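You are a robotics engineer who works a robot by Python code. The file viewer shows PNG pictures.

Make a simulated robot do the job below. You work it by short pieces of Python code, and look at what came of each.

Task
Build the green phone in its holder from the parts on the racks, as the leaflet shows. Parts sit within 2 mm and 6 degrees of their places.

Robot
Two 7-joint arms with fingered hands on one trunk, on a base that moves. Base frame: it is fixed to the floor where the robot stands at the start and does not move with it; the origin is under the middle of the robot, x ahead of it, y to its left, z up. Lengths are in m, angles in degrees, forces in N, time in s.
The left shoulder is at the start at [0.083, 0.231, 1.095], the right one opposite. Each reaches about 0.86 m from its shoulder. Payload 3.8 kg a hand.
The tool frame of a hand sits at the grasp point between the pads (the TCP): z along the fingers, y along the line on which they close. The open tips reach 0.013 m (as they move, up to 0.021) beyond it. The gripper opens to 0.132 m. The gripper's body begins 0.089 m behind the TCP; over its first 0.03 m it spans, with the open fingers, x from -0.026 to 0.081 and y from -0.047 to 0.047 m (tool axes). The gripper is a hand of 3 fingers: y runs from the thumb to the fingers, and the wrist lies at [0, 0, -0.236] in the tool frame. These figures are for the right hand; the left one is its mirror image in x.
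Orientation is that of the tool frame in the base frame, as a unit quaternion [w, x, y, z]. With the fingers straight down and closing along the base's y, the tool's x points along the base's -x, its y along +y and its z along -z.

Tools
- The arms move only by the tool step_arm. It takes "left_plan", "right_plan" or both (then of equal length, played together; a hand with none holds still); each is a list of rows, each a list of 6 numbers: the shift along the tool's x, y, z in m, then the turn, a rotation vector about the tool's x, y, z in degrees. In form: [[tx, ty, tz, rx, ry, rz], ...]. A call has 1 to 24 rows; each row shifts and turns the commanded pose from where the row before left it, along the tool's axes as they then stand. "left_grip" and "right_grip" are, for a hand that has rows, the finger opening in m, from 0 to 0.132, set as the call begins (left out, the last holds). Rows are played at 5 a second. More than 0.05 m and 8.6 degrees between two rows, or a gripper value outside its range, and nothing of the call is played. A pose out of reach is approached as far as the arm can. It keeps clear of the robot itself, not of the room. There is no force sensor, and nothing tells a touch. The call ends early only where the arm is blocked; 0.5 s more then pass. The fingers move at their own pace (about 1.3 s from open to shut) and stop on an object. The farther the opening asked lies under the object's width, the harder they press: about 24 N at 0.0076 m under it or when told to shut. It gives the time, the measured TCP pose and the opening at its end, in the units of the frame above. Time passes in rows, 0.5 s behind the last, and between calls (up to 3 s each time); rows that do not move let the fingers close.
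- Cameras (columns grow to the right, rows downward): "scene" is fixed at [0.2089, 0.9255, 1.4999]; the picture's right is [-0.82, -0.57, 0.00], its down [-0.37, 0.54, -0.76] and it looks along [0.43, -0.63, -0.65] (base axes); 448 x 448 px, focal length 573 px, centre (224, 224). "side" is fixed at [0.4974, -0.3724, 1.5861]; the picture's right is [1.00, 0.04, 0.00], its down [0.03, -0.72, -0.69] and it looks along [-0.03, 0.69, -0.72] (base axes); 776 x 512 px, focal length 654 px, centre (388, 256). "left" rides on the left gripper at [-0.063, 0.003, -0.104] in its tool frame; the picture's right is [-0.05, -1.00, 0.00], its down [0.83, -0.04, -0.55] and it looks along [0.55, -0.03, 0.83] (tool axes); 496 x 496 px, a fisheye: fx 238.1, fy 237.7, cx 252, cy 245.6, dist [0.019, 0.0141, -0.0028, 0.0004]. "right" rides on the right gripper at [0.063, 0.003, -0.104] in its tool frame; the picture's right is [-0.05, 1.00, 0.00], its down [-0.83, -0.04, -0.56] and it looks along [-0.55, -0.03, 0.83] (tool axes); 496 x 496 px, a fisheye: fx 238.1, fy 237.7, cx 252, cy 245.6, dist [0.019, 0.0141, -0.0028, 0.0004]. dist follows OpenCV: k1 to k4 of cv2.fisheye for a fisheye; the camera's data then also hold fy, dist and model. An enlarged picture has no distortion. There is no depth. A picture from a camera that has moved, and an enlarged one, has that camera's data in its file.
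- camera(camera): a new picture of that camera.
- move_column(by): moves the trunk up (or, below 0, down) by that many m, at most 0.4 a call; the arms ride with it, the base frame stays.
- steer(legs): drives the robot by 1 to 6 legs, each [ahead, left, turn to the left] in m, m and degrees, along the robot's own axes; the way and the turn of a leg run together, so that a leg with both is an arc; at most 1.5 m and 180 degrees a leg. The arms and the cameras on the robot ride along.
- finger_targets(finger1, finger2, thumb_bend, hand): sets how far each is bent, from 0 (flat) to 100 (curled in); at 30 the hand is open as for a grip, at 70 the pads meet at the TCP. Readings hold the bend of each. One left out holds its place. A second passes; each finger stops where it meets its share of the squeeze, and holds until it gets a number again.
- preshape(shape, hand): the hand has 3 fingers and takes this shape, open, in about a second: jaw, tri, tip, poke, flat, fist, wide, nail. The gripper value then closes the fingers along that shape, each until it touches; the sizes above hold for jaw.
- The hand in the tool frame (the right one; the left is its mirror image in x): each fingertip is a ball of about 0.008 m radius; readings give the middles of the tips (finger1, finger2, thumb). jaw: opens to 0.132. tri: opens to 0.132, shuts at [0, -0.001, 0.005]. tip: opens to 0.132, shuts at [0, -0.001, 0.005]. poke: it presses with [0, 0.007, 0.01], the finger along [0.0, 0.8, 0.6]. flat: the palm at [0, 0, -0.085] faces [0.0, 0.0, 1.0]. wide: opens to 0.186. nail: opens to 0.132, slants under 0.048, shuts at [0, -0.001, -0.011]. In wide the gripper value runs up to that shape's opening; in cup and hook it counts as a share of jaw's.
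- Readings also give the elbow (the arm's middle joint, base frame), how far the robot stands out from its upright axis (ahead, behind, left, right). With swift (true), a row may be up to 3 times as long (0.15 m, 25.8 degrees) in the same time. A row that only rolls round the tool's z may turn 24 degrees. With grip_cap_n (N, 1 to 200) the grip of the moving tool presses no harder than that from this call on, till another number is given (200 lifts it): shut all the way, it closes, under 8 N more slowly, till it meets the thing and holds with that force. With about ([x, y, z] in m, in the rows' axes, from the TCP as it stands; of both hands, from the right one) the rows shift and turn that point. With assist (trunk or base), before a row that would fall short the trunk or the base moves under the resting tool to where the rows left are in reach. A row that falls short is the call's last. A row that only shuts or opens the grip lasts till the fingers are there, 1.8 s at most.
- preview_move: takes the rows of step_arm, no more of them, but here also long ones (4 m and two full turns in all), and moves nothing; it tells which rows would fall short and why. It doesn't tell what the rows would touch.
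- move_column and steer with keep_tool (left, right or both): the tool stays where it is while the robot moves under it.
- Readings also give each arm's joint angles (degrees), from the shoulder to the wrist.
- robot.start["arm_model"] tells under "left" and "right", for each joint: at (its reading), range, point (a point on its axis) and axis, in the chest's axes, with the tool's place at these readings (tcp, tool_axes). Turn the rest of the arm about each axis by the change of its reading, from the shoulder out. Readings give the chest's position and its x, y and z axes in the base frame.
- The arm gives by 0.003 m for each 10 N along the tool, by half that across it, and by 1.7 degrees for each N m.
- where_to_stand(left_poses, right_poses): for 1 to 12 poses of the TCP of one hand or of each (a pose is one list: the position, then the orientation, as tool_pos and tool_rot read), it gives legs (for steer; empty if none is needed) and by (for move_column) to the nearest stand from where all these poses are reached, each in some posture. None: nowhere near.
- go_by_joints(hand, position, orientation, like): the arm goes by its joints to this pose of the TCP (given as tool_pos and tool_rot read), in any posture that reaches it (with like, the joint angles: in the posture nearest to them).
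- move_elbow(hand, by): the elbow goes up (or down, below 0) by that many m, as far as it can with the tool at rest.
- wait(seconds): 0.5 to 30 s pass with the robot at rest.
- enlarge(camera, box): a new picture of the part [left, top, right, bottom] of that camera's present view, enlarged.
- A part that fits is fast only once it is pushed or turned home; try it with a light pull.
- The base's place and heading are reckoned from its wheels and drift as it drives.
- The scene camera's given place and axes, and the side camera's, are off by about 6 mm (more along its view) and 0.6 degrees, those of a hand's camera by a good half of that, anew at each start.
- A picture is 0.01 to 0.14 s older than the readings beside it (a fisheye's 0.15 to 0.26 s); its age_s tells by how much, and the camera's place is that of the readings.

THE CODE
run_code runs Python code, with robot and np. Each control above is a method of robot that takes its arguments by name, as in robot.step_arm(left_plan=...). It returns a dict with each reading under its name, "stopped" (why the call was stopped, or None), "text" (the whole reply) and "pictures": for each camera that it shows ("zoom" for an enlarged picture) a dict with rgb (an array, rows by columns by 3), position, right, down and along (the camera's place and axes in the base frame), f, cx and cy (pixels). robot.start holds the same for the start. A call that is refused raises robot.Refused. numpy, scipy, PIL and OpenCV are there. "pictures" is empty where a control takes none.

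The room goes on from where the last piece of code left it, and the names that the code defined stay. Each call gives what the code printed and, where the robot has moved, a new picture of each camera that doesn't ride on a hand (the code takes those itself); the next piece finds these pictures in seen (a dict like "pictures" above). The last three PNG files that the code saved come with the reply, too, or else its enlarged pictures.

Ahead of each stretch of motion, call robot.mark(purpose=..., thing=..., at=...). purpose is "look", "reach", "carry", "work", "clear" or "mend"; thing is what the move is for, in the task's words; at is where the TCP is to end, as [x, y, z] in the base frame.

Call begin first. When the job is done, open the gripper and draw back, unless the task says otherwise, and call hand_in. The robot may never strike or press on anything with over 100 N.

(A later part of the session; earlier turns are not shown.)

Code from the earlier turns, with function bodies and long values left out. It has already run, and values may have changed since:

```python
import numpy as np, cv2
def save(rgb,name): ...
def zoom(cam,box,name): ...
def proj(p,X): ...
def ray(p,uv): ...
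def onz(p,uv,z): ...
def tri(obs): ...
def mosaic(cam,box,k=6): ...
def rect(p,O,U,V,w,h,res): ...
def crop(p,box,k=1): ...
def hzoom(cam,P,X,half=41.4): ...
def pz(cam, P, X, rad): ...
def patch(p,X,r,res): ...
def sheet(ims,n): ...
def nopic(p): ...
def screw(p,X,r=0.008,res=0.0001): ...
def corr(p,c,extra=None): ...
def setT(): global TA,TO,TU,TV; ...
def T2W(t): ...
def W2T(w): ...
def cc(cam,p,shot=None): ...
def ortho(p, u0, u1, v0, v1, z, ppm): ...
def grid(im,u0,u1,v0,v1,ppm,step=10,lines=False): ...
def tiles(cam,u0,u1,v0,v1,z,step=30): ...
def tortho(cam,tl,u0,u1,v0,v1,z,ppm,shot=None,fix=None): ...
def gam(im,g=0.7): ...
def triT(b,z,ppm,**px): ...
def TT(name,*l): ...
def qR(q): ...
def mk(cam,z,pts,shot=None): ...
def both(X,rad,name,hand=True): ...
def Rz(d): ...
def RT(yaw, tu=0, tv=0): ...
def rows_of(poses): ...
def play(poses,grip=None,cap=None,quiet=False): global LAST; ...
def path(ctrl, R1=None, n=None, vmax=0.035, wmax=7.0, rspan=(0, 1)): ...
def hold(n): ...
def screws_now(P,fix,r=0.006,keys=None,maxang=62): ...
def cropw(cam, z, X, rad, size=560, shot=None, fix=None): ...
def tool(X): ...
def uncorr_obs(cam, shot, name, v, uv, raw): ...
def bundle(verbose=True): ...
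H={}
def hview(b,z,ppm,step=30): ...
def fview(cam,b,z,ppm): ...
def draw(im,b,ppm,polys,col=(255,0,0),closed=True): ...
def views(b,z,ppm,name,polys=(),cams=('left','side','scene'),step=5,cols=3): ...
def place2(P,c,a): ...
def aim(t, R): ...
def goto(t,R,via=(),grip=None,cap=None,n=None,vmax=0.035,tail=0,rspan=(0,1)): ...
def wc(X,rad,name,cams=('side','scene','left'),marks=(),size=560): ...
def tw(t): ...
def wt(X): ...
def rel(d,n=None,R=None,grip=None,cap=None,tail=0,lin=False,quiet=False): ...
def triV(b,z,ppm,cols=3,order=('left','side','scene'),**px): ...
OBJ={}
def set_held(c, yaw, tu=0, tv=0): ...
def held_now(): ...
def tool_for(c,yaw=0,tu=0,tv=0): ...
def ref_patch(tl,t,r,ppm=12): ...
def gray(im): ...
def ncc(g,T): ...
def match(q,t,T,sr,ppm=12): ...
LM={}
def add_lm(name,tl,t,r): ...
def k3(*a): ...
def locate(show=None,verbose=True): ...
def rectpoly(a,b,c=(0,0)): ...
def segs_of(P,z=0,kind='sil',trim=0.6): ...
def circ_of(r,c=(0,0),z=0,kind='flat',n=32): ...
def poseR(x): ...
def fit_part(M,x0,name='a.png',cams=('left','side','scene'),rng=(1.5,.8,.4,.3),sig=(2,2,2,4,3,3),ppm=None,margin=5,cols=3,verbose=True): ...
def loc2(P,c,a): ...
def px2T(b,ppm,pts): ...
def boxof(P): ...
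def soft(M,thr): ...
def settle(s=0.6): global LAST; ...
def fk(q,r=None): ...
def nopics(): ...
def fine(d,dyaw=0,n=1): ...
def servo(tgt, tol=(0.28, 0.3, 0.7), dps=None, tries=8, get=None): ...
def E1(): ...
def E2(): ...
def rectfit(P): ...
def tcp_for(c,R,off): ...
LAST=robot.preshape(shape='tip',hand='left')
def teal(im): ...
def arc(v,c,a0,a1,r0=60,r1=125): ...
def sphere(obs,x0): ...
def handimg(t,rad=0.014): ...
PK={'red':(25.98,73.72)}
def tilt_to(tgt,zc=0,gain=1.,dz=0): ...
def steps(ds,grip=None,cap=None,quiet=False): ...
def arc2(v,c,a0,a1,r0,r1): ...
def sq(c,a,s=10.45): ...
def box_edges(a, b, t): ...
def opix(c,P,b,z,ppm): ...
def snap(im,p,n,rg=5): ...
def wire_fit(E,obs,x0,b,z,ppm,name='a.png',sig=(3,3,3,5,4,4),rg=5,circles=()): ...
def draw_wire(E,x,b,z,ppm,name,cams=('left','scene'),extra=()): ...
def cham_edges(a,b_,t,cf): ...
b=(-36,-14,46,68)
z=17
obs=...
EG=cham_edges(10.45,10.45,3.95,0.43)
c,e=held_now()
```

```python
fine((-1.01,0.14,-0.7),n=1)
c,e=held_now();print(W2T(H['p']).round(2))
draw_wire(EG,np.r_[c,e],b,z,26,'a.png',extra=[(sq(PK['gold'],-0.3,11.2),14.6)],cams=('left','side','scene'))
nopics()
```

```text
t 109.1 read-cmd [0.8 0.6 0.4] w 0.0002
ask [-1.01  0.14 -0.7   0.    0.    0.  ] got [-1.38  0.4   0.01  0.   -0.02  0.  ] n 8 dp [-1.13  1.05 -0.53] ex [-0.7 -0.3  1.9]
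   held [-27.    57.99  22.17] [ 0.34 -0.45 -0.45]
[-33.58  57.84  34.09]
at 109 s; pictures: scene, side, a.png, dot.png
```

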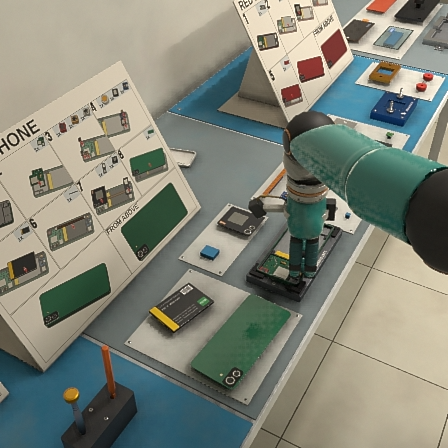

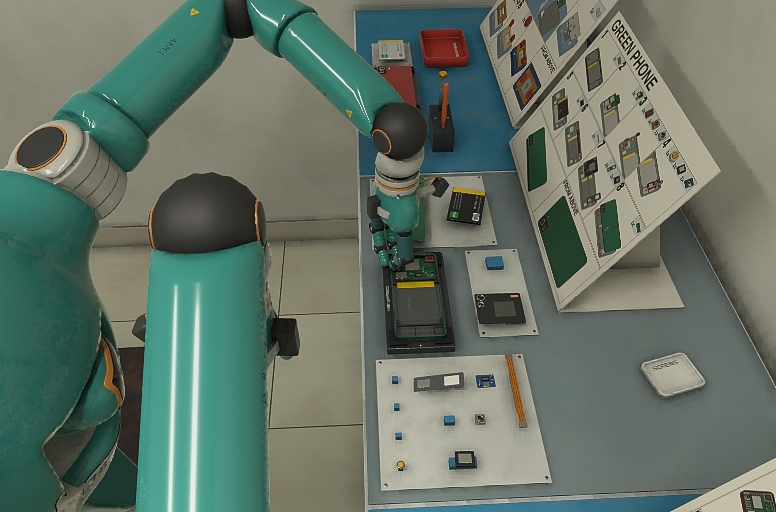

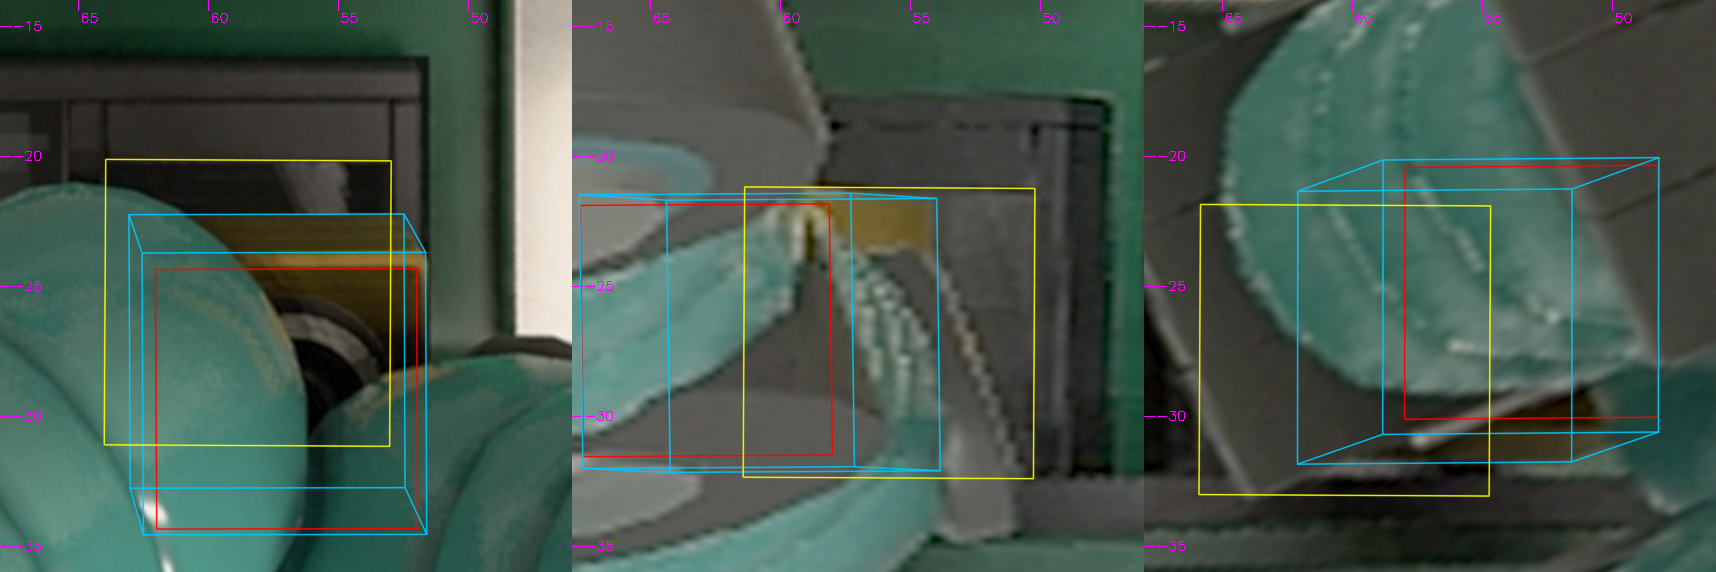

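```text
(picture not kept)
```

```python
fine((0,0,-0.7),n=1)
c,e=held_now();print(W2T(H['p']).round(2))
draw_wire(EG,np.r_[c,e],b,z,26,'a.png',extra=[(sq(PK['gold'],-0.3,11.2),14.6)],cams=('left','side','scene'))
nopics()
```

```text
t 110.3 read-cmd [ 0.9 -0.4  1.5] w 0.0002
ask [ 0.   0.  -0.7  0.   0.   0. ] got [-0.31 -1.3  -0.99 -0.03 -0.08  0.05] n 5 dp [-1.44 -0.24 -0.82] ex [-0.9  1.1  3.1]
   held [-27.29  56.7   21.19] [ 0.39 -0.48 -0.53]
[-33.89  56.54  33.1 ]
at 110 s; pictures: scene, side, a.png, dot.png
```

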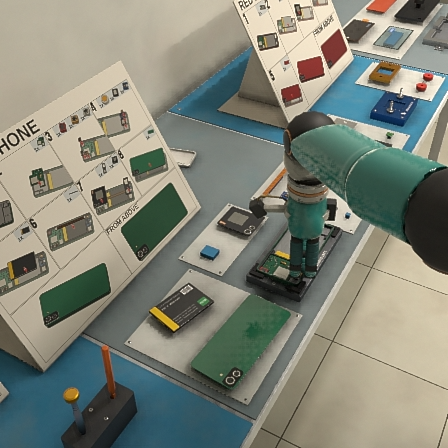

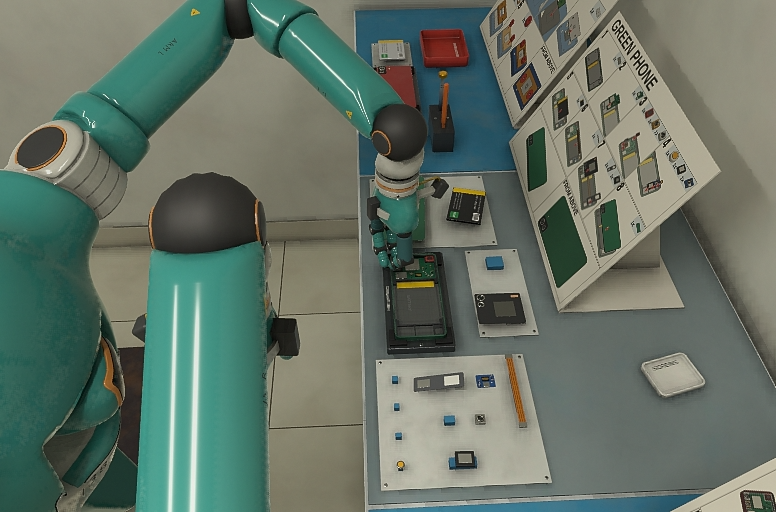

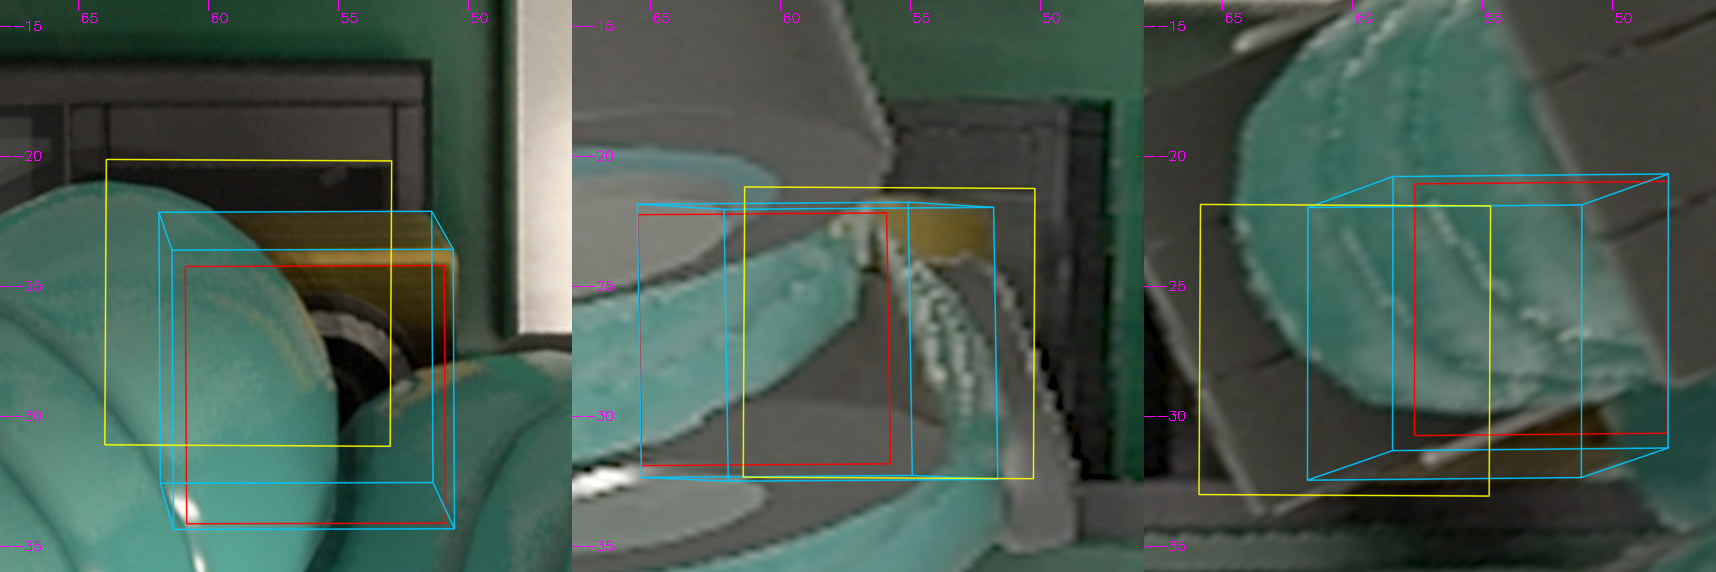

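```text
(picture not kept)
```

```python
fine((0,0,0.7),n=1)
c,e=held_now();print(W2T(H['p']).round(2))
draw_wire(EG,np.r_[c,e],b,z,26,'a.png',extra=[(sq(PK['gold'],-0.3,11.2),14.6)],cams=('left','side','scene'))
nopics()
```

```text
t 111.3 read-cmd [ 0.8 -0.4  0.8] w 0.0002
ask [0.  0.  0.7 0.  0.  0. ] got [-0.06 -0.   -0.05 -0.01  0.02 -0.01] n 7 dp [-1.49 -0.24 -1.57] ex [-0.8  1.   3.1]
   held [-27.35  56.69  21.14] [ 0.37 -0.49 -0.51]
[-33.94  56.54  33.05]
at 111 s; pictures: scene, side, a.png, dot.png
```

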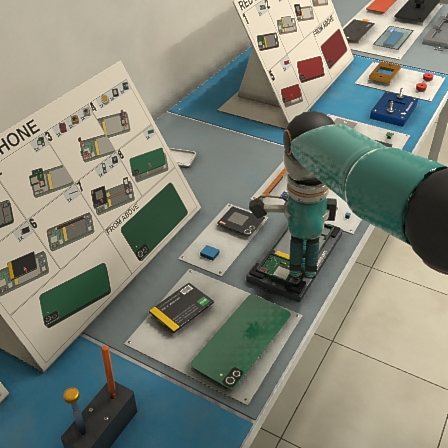

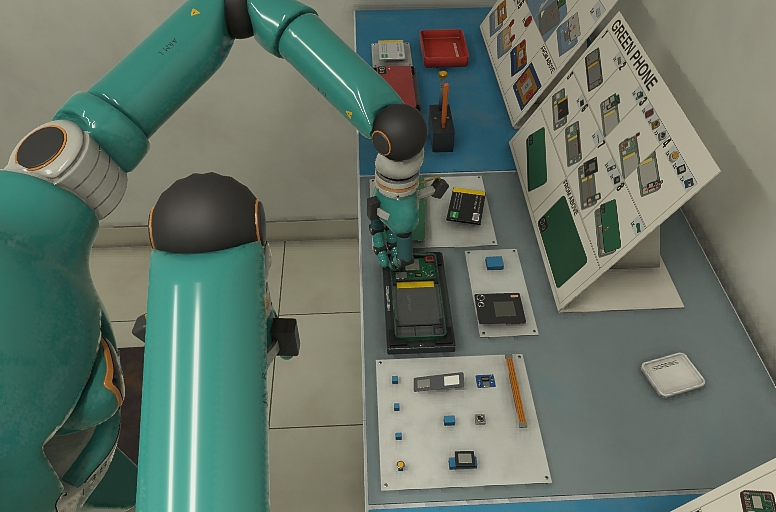

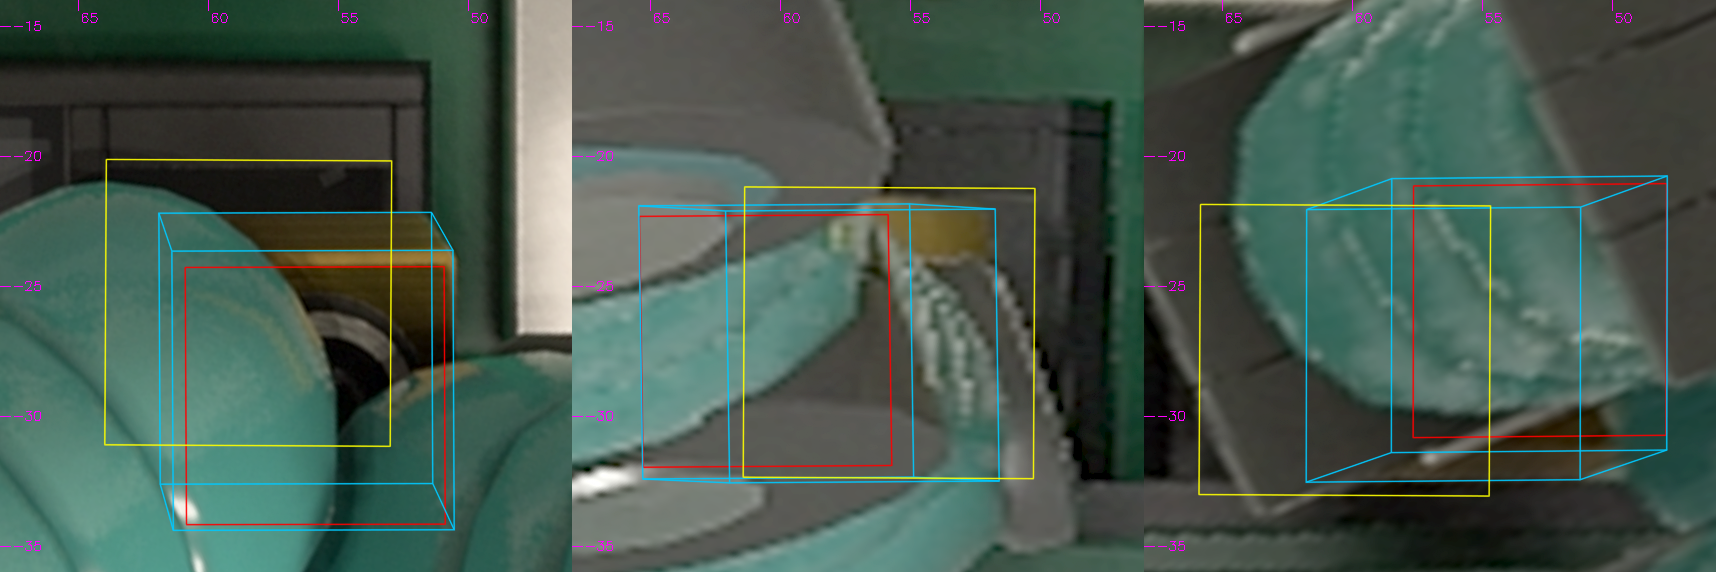

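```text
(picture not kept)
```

```python
fine((0.2,0.8,-0.2),n=1)
c,e=held_now();print(W2T(H['p']).round(2))
draw_wire(EG,np.r_[c,e],b,z,26,'a.png',extra=[(sq(PK['gold'],-0.3,11.2),14.6)],cams=('left','side','scene'))
nopics()
```

```text
t 112.4 read-cmd [ 0.1 -0.5  0.9] w 0.0002
ask [ 0.2  0.8 -0.2  0.   0.   0. ] got [ 0.36  1.38 -0.05  0.02  0.06 -0.03] n 7 dp [-1.34  0.34 -1.42] ex [-0.2  0.   2.2]
   held [-27.01  58.07  21.08] [ 0.34 -0.47 -0.45]
[-33.59  57.92  32.99]
at 112 s; pictures: scene, side, a.png, dot.png
```

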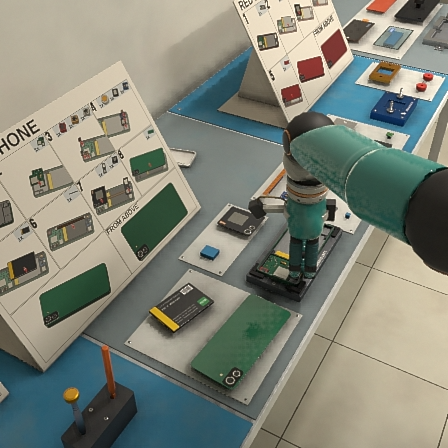

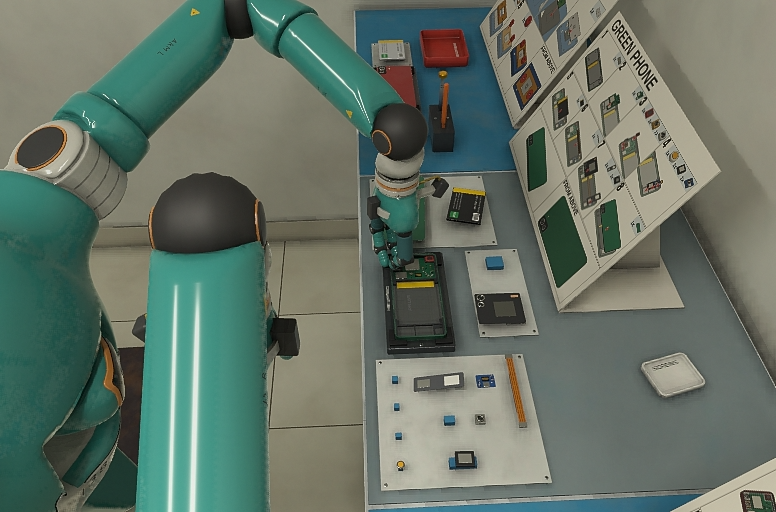

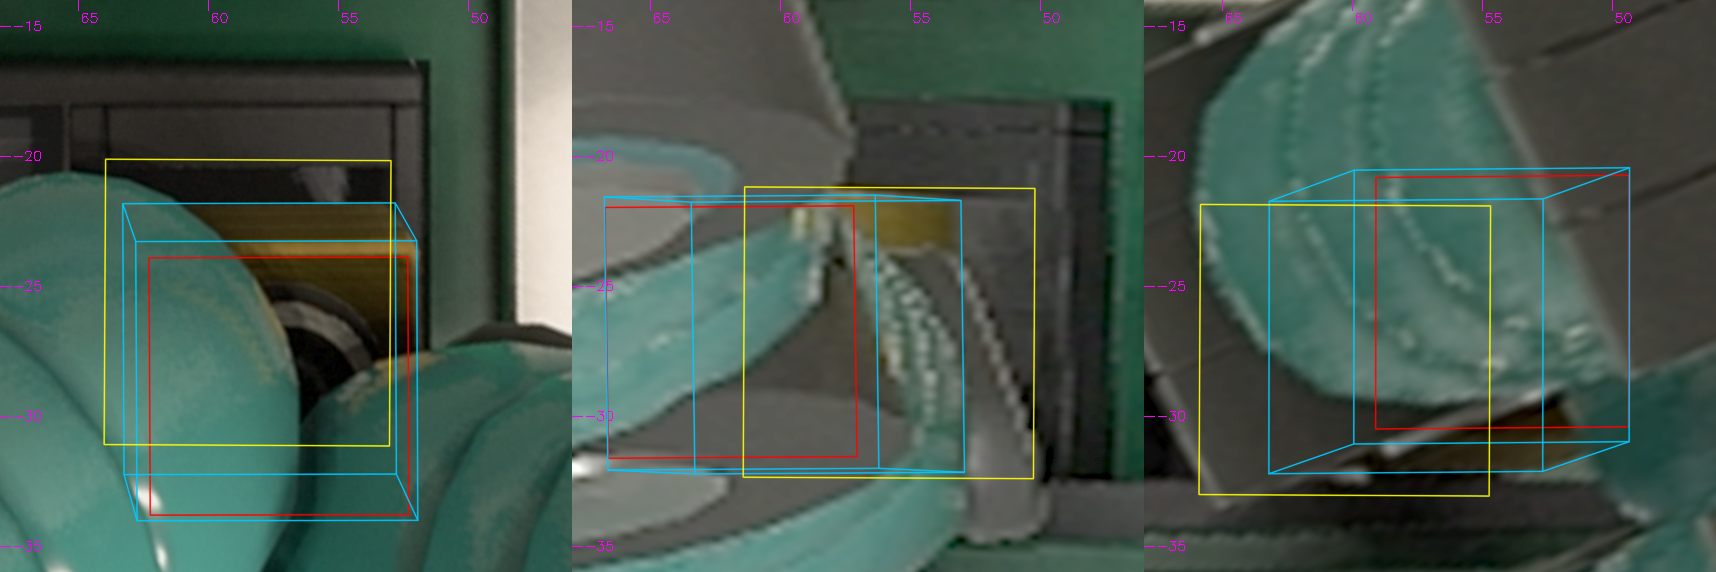

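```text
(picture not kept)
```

```python
robot.mark(purpose='clear',thing='gold camera',at=list(H['p']))
play(hold(2),grip=0.009);settle(0.5);locate()
OBJ.clear()
draw_wire(EG,[-26.9,57.95,16.3,-0.3,0,0],b,z,26,'a.png',cams=('left','side','scene'))
views(b,z,26,'b.png')
nopics()
```

```text
t 113.6 n 2 cmdT [-32.3  57.6  34.4] err [ 0.1 -0.6  1. ] [-0.24 -0.12 -0.09] w 0.0084 stopped None
t 114.1 read-cmd [ 0.1 -0.6  1. ] w 0.0084
loc 7/7 B-- S+- H+ M-- uc0 uc1 uc2 rms 0.4 ex [-0.1  0.1  2.2] [-0.04 -0.11  0.05] TCP [-33.58  57.85  33.03] -cmd [-1.33  0.27 -1.39] [-0.15 -0.13 -0.02]
at 114 s; pictures: scene, side, a.png, b.png, dot.png
```

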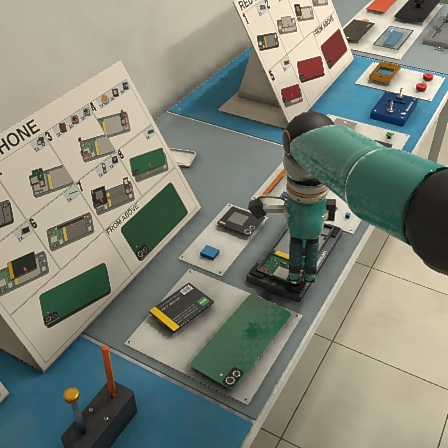

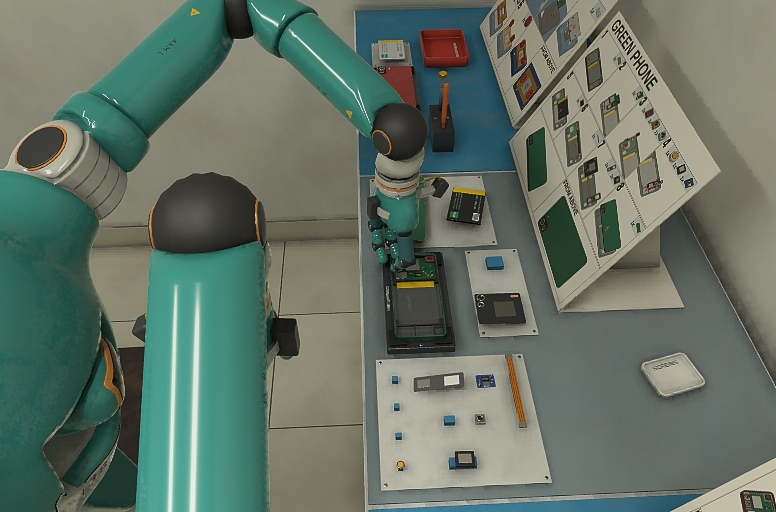

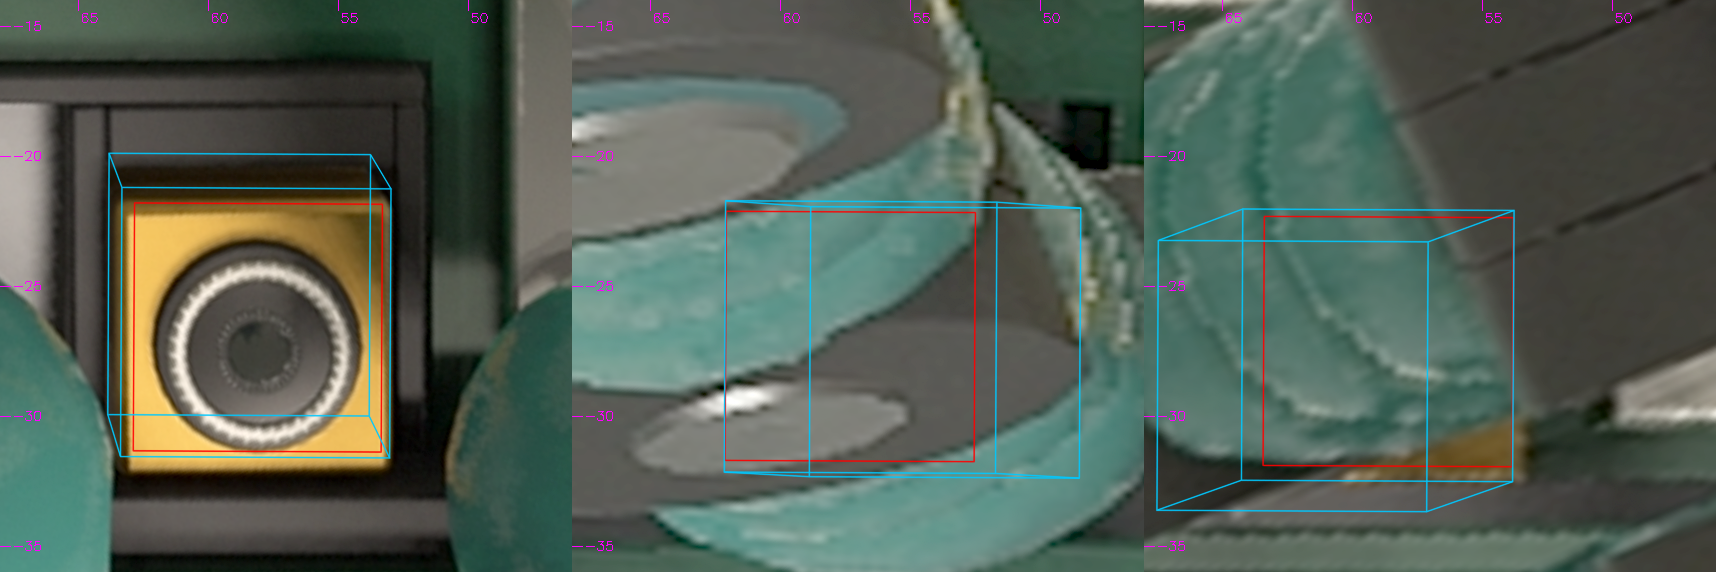

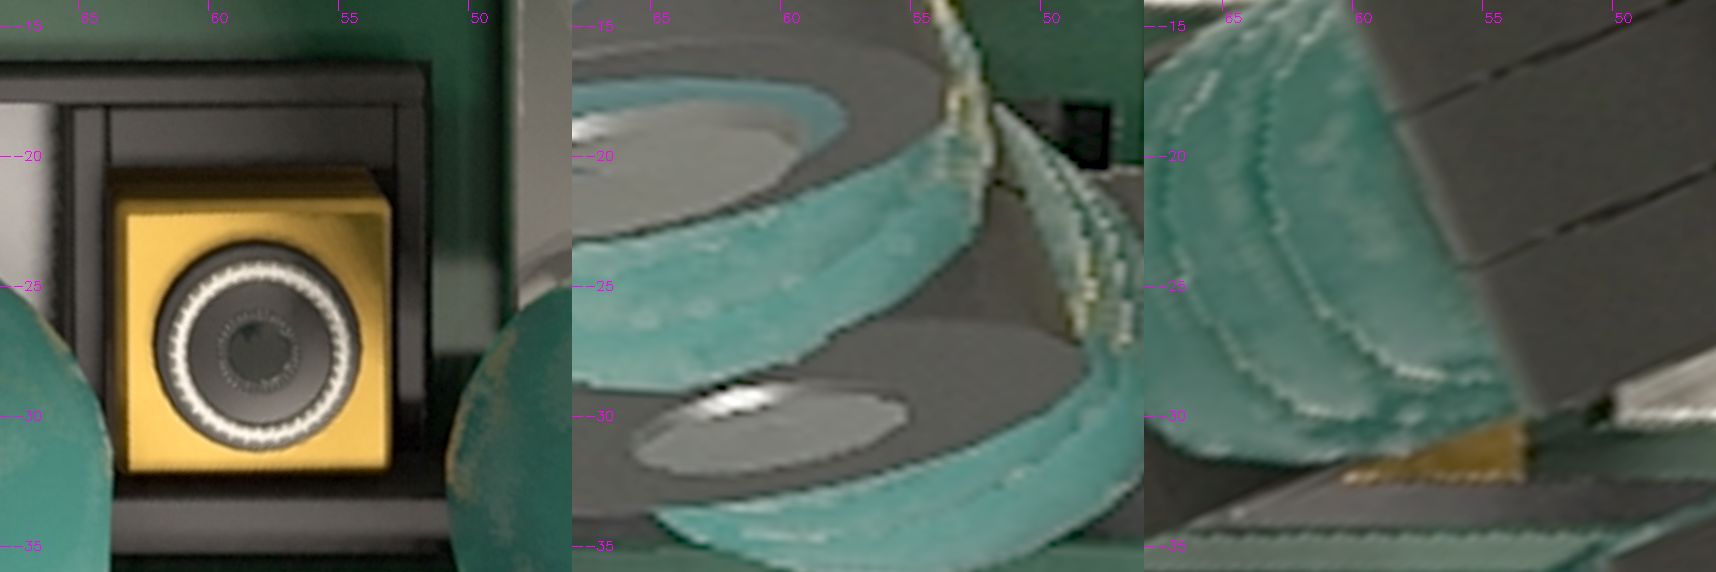

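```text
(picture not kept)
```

```python
H['dp']=np.array([-0.6,-1.0,-1.6]);H['dr']=np.array([-0.2,0.05,0.25])
cs=np.array([67.71,-205.04,2.94]);as_=-1.5
Rs=RT(as_+23.5);ts=tcp_for(cs,Rs,[-6.4,-2.6,11.3]);print(ts.round(2))
robot.mark(purpose='reach',thing='silver camera',at=list(T2W(ts)))
goto(ts+[0,0,5],Rs,via=[(-33,58,75),(ts[0],ts[1]+20,75)],vmax=0.04)
settle(0.7);locate()
b=(52,84,-221,-189)
SILV=rectpoly(12.8,12.45);MSILV=segs_of(SILV)
xs=fit_part(MSILV,[*cs,as_,0,0],name='a.png',sig=(1,1,.3,2,.3,.3),rng=(.8,.4,.3))
print('part in tool',wt(T2W(xs[:3])))
nopics()
```

```text
[  60.8  -205.03   14.24]
t 116.8 n 12 cmdT [  61.4 -204.    20.8] err [0.7 1.7 0.3] [-0.17  0.39  0.29] w 0.0084 stopped None
t 117.5 read-cmd [0.7 1.9 0.6] w 0.0084
loc 6/6 S++ S-- S-+ H- M-- uc3 rms 0.5 ex [0.7 0.6 2.6] [0.03 0.   0.01] TCP [  61.34 -202.43   19.21] -cmd [-0.07  1.6  -1.63] [-0.06  0.1   0.26]
fit [  67.91 -205.19    2.94   -2.75    2.01    0.13] ['left 19/19', 'side 9/15', 'scene 7/10']
part in tool [-5.1 -5.1 16.3]
at 118 s; pictures: scene, side, a.png, dot.png
```

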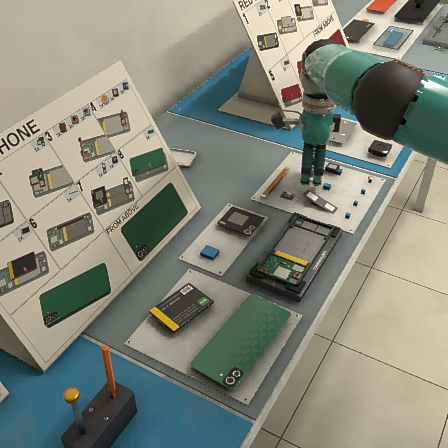

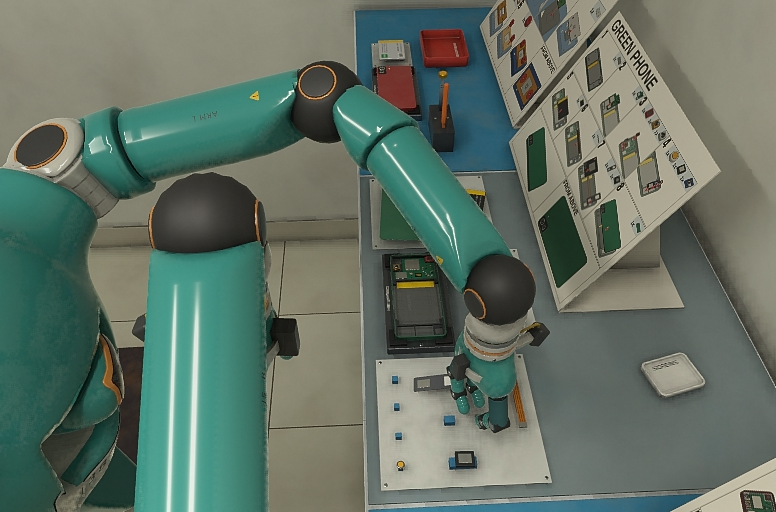

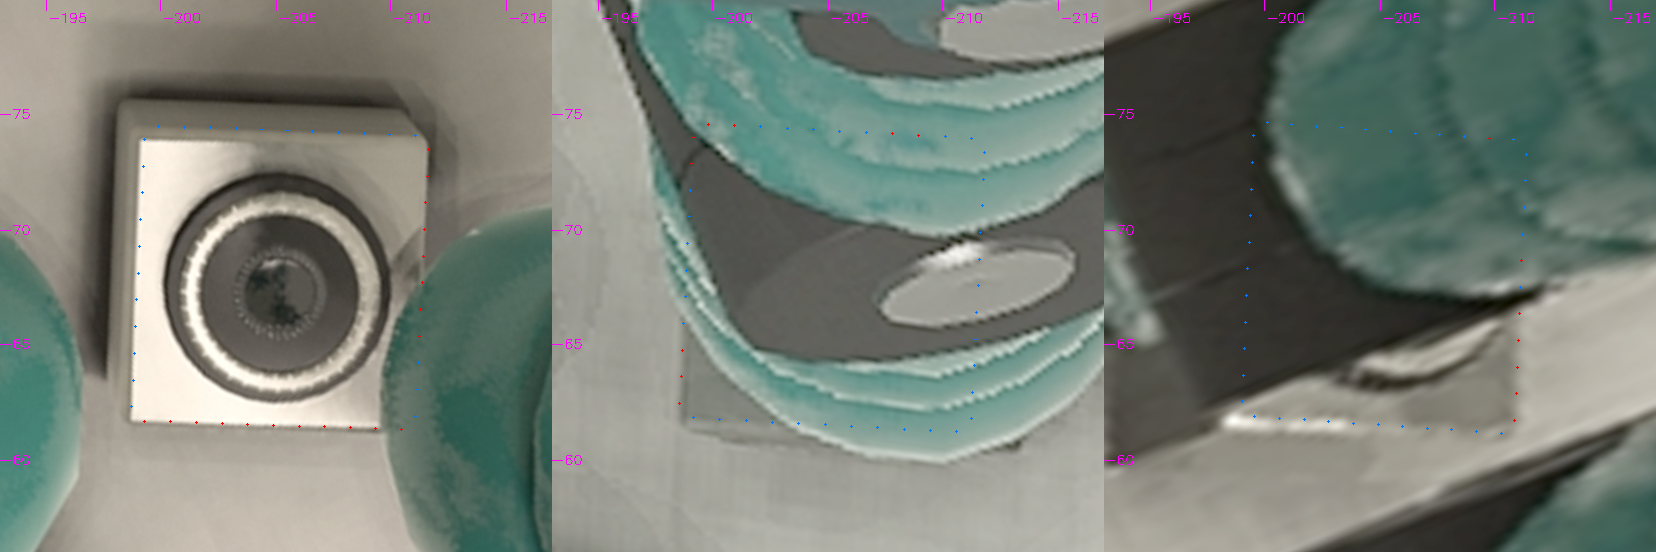

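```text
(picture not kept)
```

```python
H['dp']=np.array([-0.2,1.1,-1.7])
cs=np.array([67.75,-205.1,2.94]);ts=tcp_for(cs,Rs,[-6.4,-2.6,11.3])
goto(ts,Rs,via=[ts+[0,0,4]],n=4)
settle(0.6);locate()
print('part in tool',wt(T2W(cs)))
ims=views((54,82,-219,-191),2.94,20,'a.png',polys=[place2(SILV,cs[:2],-1.7)])
nopics()
```

```text
t 118.4 n 4 cmdT [  61.  -206.2   15.9] err [0.5 2.  1.3] [-0.01  0.34  0.3 ] w 0.0084 stopped None
t 119.0 read-cmd [0.5 2.  1.4] w 0.0084
loc 5/5 S++ S-- S-+ H- M-- rms 0.4 ex [1.  0.2 2.9] [-0.06  0.02  0.08] TCP [  61.28 -205.15   14.57] -cmd [ 0.24  1.03 -1.37] [0.13 0.14 0.26]
part in tool [-6.  -2.4 11.6]
at 119 s; pictures: scene, side, a.png, dot.png
```

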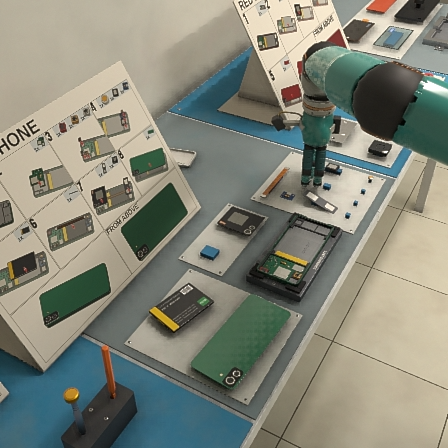

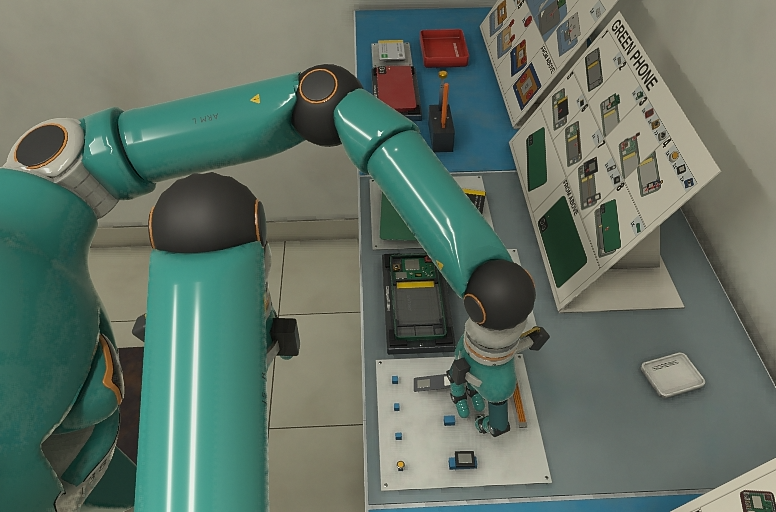

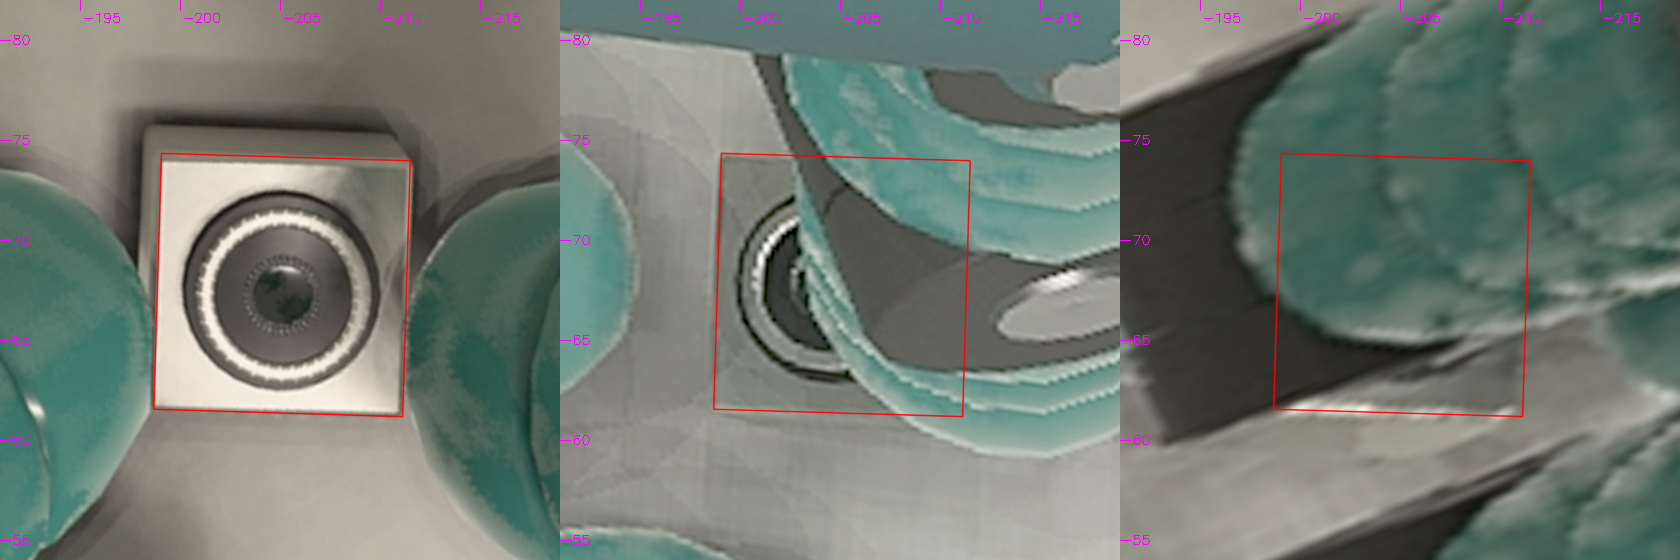

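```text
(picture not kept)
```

```python
LM.pop('lc0',None)
play(hold(1),grip=0.0,cap=5);settle(0.5);locate()
print(LAST['left_fingertips'])
b=(56,80,-217,-193);z=2.94
ims=views(b,z,24,'a.png',polys=[place2(SILV,cs[:2],-1.7)])
nopics()
```

```text
t 119.9 n 1 cmdT [  61.  -206.2   15.9] err [0.6 2.1 1.6] [-0.01  0.34  0.3 ] w 0.0001 stopped None
t 120.4 read-cmd [0.5 2.1 1.8] w 0.0001
loc 6/6 S+- S++ S-- S-+ H- M-- rms 0.7 ex [1.  0.2 3. ] [-0.05  0.02  0.09] TCP [  61.33 -205.09   14.83] -cmd [ 0.29  1.1  -1.11] [0.13 0.12 0.26]
[[-0.0122, 0.008, 0.0057], [0.0123, 0.0032, 0.0044], [-0.0002, -0.0058, 0.0046]]
at 120 s; pictures: scene, side, a.png, dot.png
```

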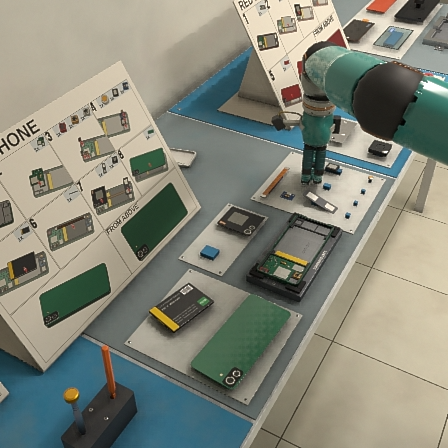

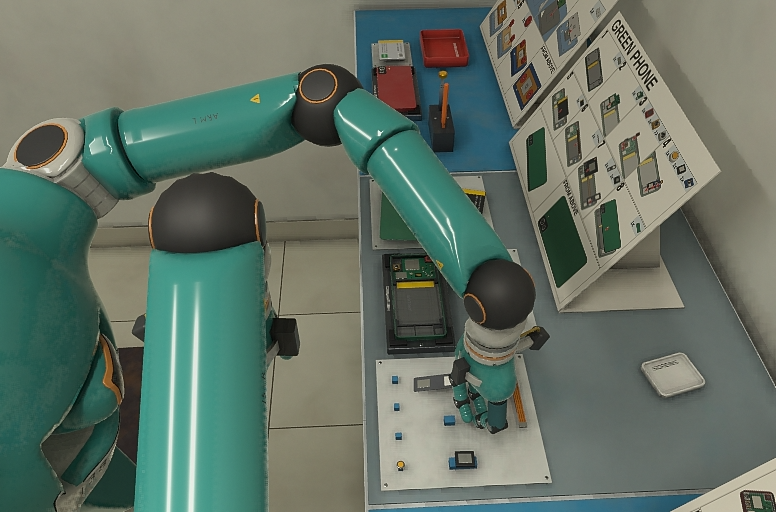

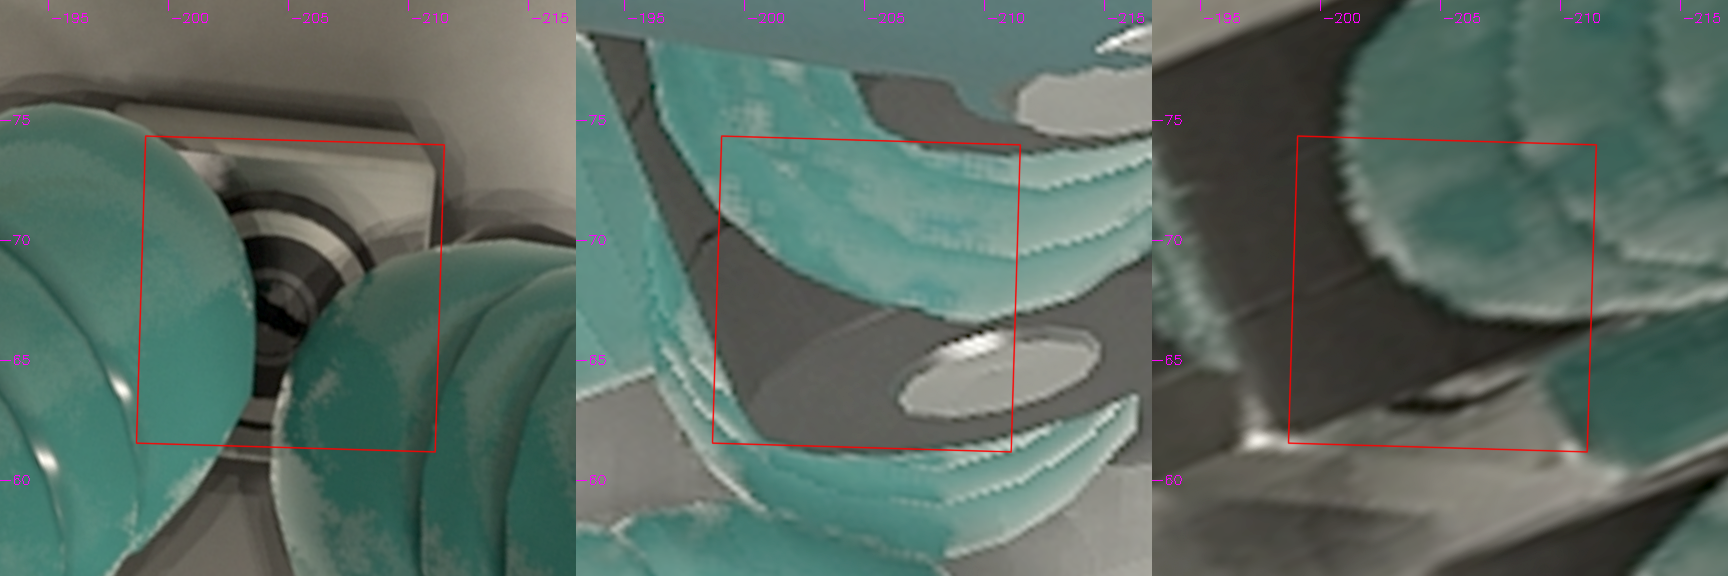

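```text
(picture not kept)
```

```python
robot.mark(purpose='carry',thing='silver camera',at=list(T2W([-32,72,33])))
steps([(0,0,1.5),(0,0,3.5),(0,0,6),(0,0,8)])
settle(0.6);locate();print(LAST['left_fingertips'])
X=W2T(tw([-5.9,-1.6,11.7]));print(X)
b=(np.round(X[0])-12,np.round(X[0])+12,np.round(X[1])-12,np.round(X[1])+12);z=X[2]
ES=cham_edges(12.8,12.45,4.4,0.43)
draw_wire(ES,[*X,-5,0,0],b,z,24,'a.png',cams=('left','side','scene'))
views(b,z,24,'b.png')
nopics()
```

```text
t 121.7 n 4 cmdT [  61.  -206.2   34.9] err [-0.6  1.1  0.5] [-0.01  0.34  0.3 ] w 0.0001 stopped None
t 122.3 read-cmd [-0.4  1.3  0.5] w 0.0001
loc 7/7 S+- S++ S-- S-+ H- M-- uc3 rms 0.3 ex [0.5 0.  2.1] [0.03 0.   0.01] TCP [  59.39 -206.42   33.61] -cmd [-1.65 -0.23 -1.33] [0.1  0.15 0.26]
[[-0.0122, 0.008, 0.0057], [0.0123, 0.0032, 0.0044], [-0.0002, -0.0058, 0.0046]]
[  65.4475 -205.6622   21.905 ]
at 122 s; pictures: scene, side, a.png, b.png, dot.png
```

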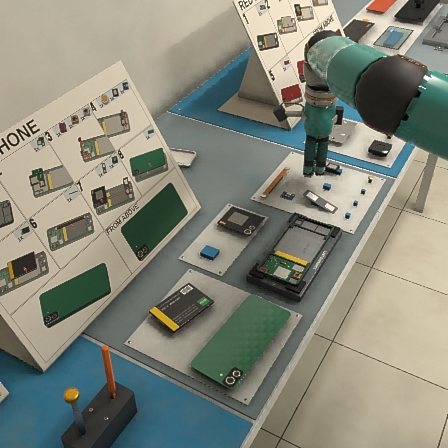

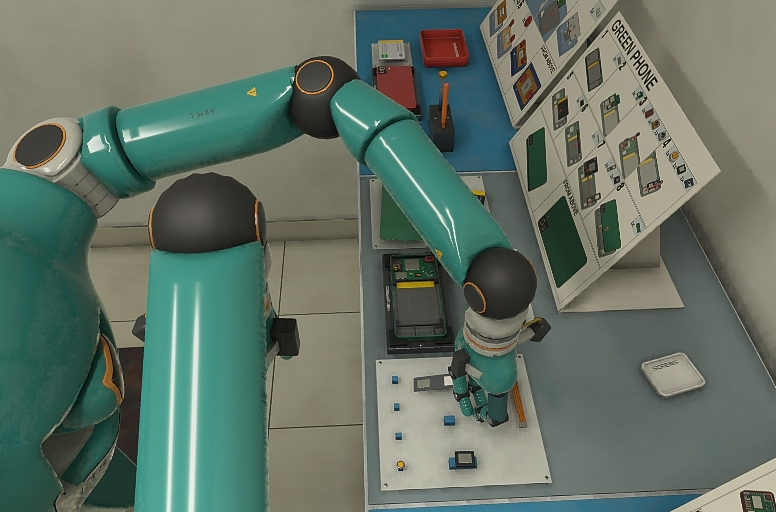

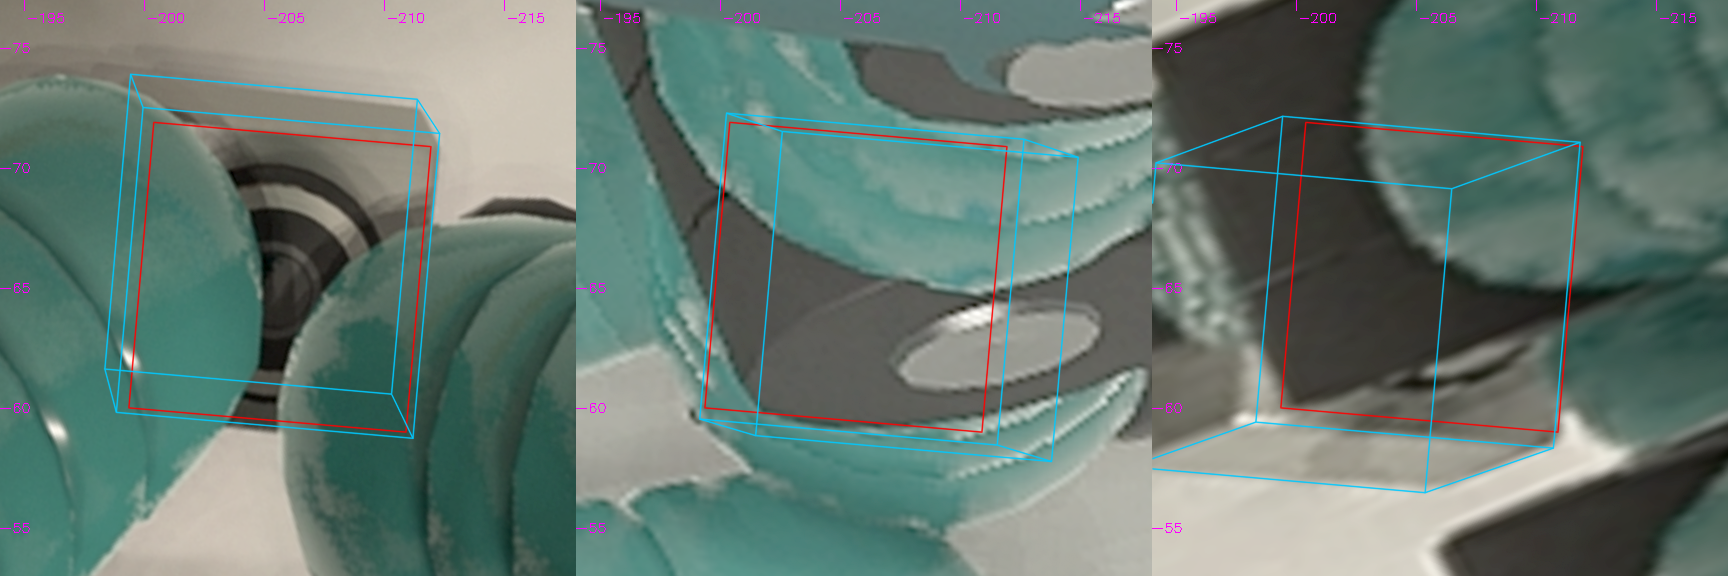

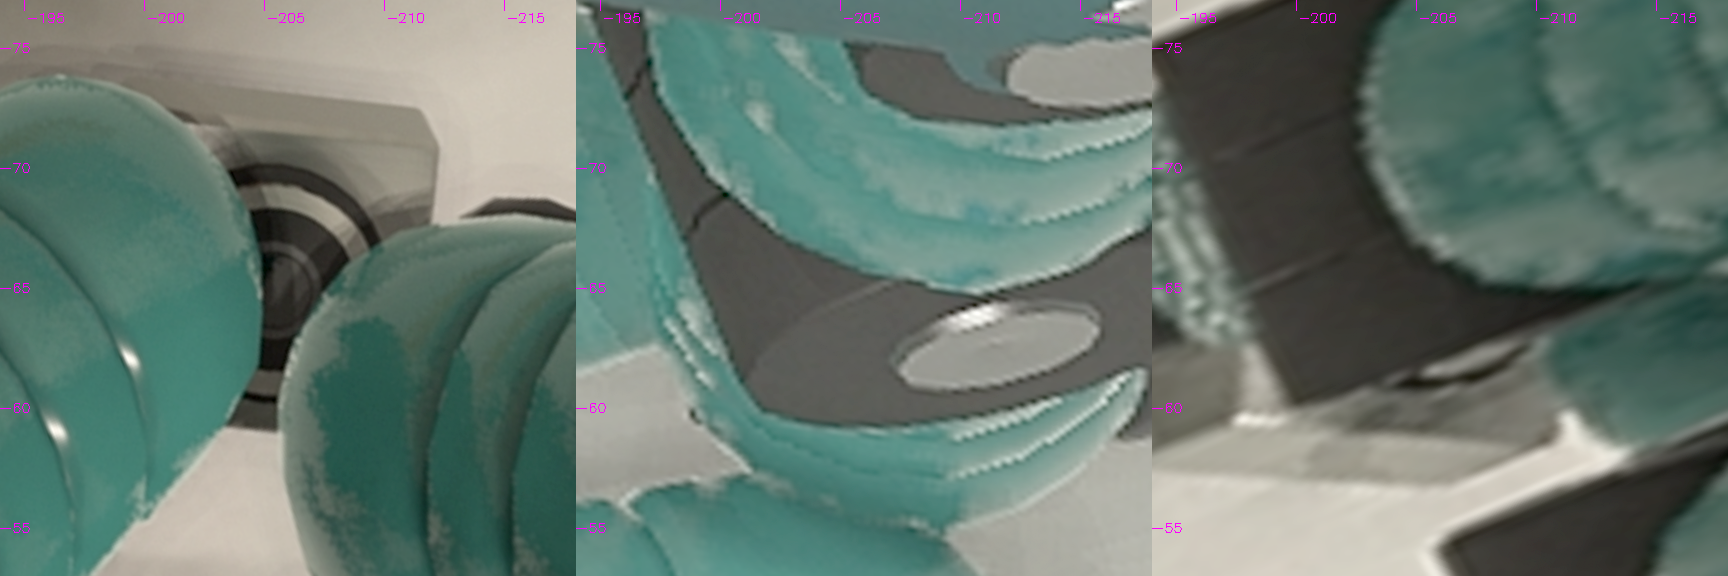

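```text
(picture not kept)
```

```python
o_=1152
obs={'left':[('b+u',(240,88)),('b+u',(320,97)),('b+u',(410,107)),('t+u',(340,141)),('t+u',(410,148)),('s-v',(437,170)),('s-v',(434,205)),('+u-v',(429,128)),('s-u',(250,430))],
 'scene':[('s-u',(1270-o_,426)),('s-u',(1400-o_,436)),('s-u',(1520-o_,444)),('b-u',(1170-o_,470)),('b-u',(1300-o_,478)),('b-u',(1420-o_,485)),('-u-v',(1500-o_,468)),('-u+v',(1190-o_,440)),('s-v',(1561-o_,425)),('s+v',(1240-o_,390))]}
for a_,b_ in ((12.8,12.45),(12.8,12.8),(13,13)):
    ES=cham_edges(a_,b_,4.4,0.35)
    xs=wire_fit(ES,obs,[*X,-5,0,0],b,z,24,name='a.png' if b_==12.8 else None,rg=4,sig=(1,1,1,3,5,5),circles=[(4.9,1.0)])
nopics()
```

```text
fit [  65.39 -205.39   21.95   -6.36   -3.12    0.77] sd [0.03 0.05 0.08 0.37 0.53 0.78] res [-1.5 -0.8  0.   2.1  0.8  1.   1.  -0.9 -1.1 -0.7  0.3 -1.9  0.1  0.8  2.4  1.3  0.5 -0.5 -0.6]
fit [  65.37 -205.3    21.98   -5.9    -1.99    0.62] sd [0.03 0.05 0.08 0.37 0.49 0.77] res [-0.6 -0.6 -0.7  2.3  0.5  0.9  0.6 -1.  -0.4 -0.7  0.4 -1.7 -0.4  0.9  2.7  1.6  0.1 -0.7 -0.1]
fit [  65.38 -205.14   22.19   -5.84   -1.59   -0.38] sd [0.03 0.05 0.08 0.43 0.49 0.87] res [-1.4 -1.7 -2.   2.3  0.4  0.9  0.6 -1.3  2.1 -0.9  0.8 -1.  -0.5  0.7  2.7  1.9 -0.2 -0.9  0.2]
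at 122 s; pictures: a.png, dot.png
```

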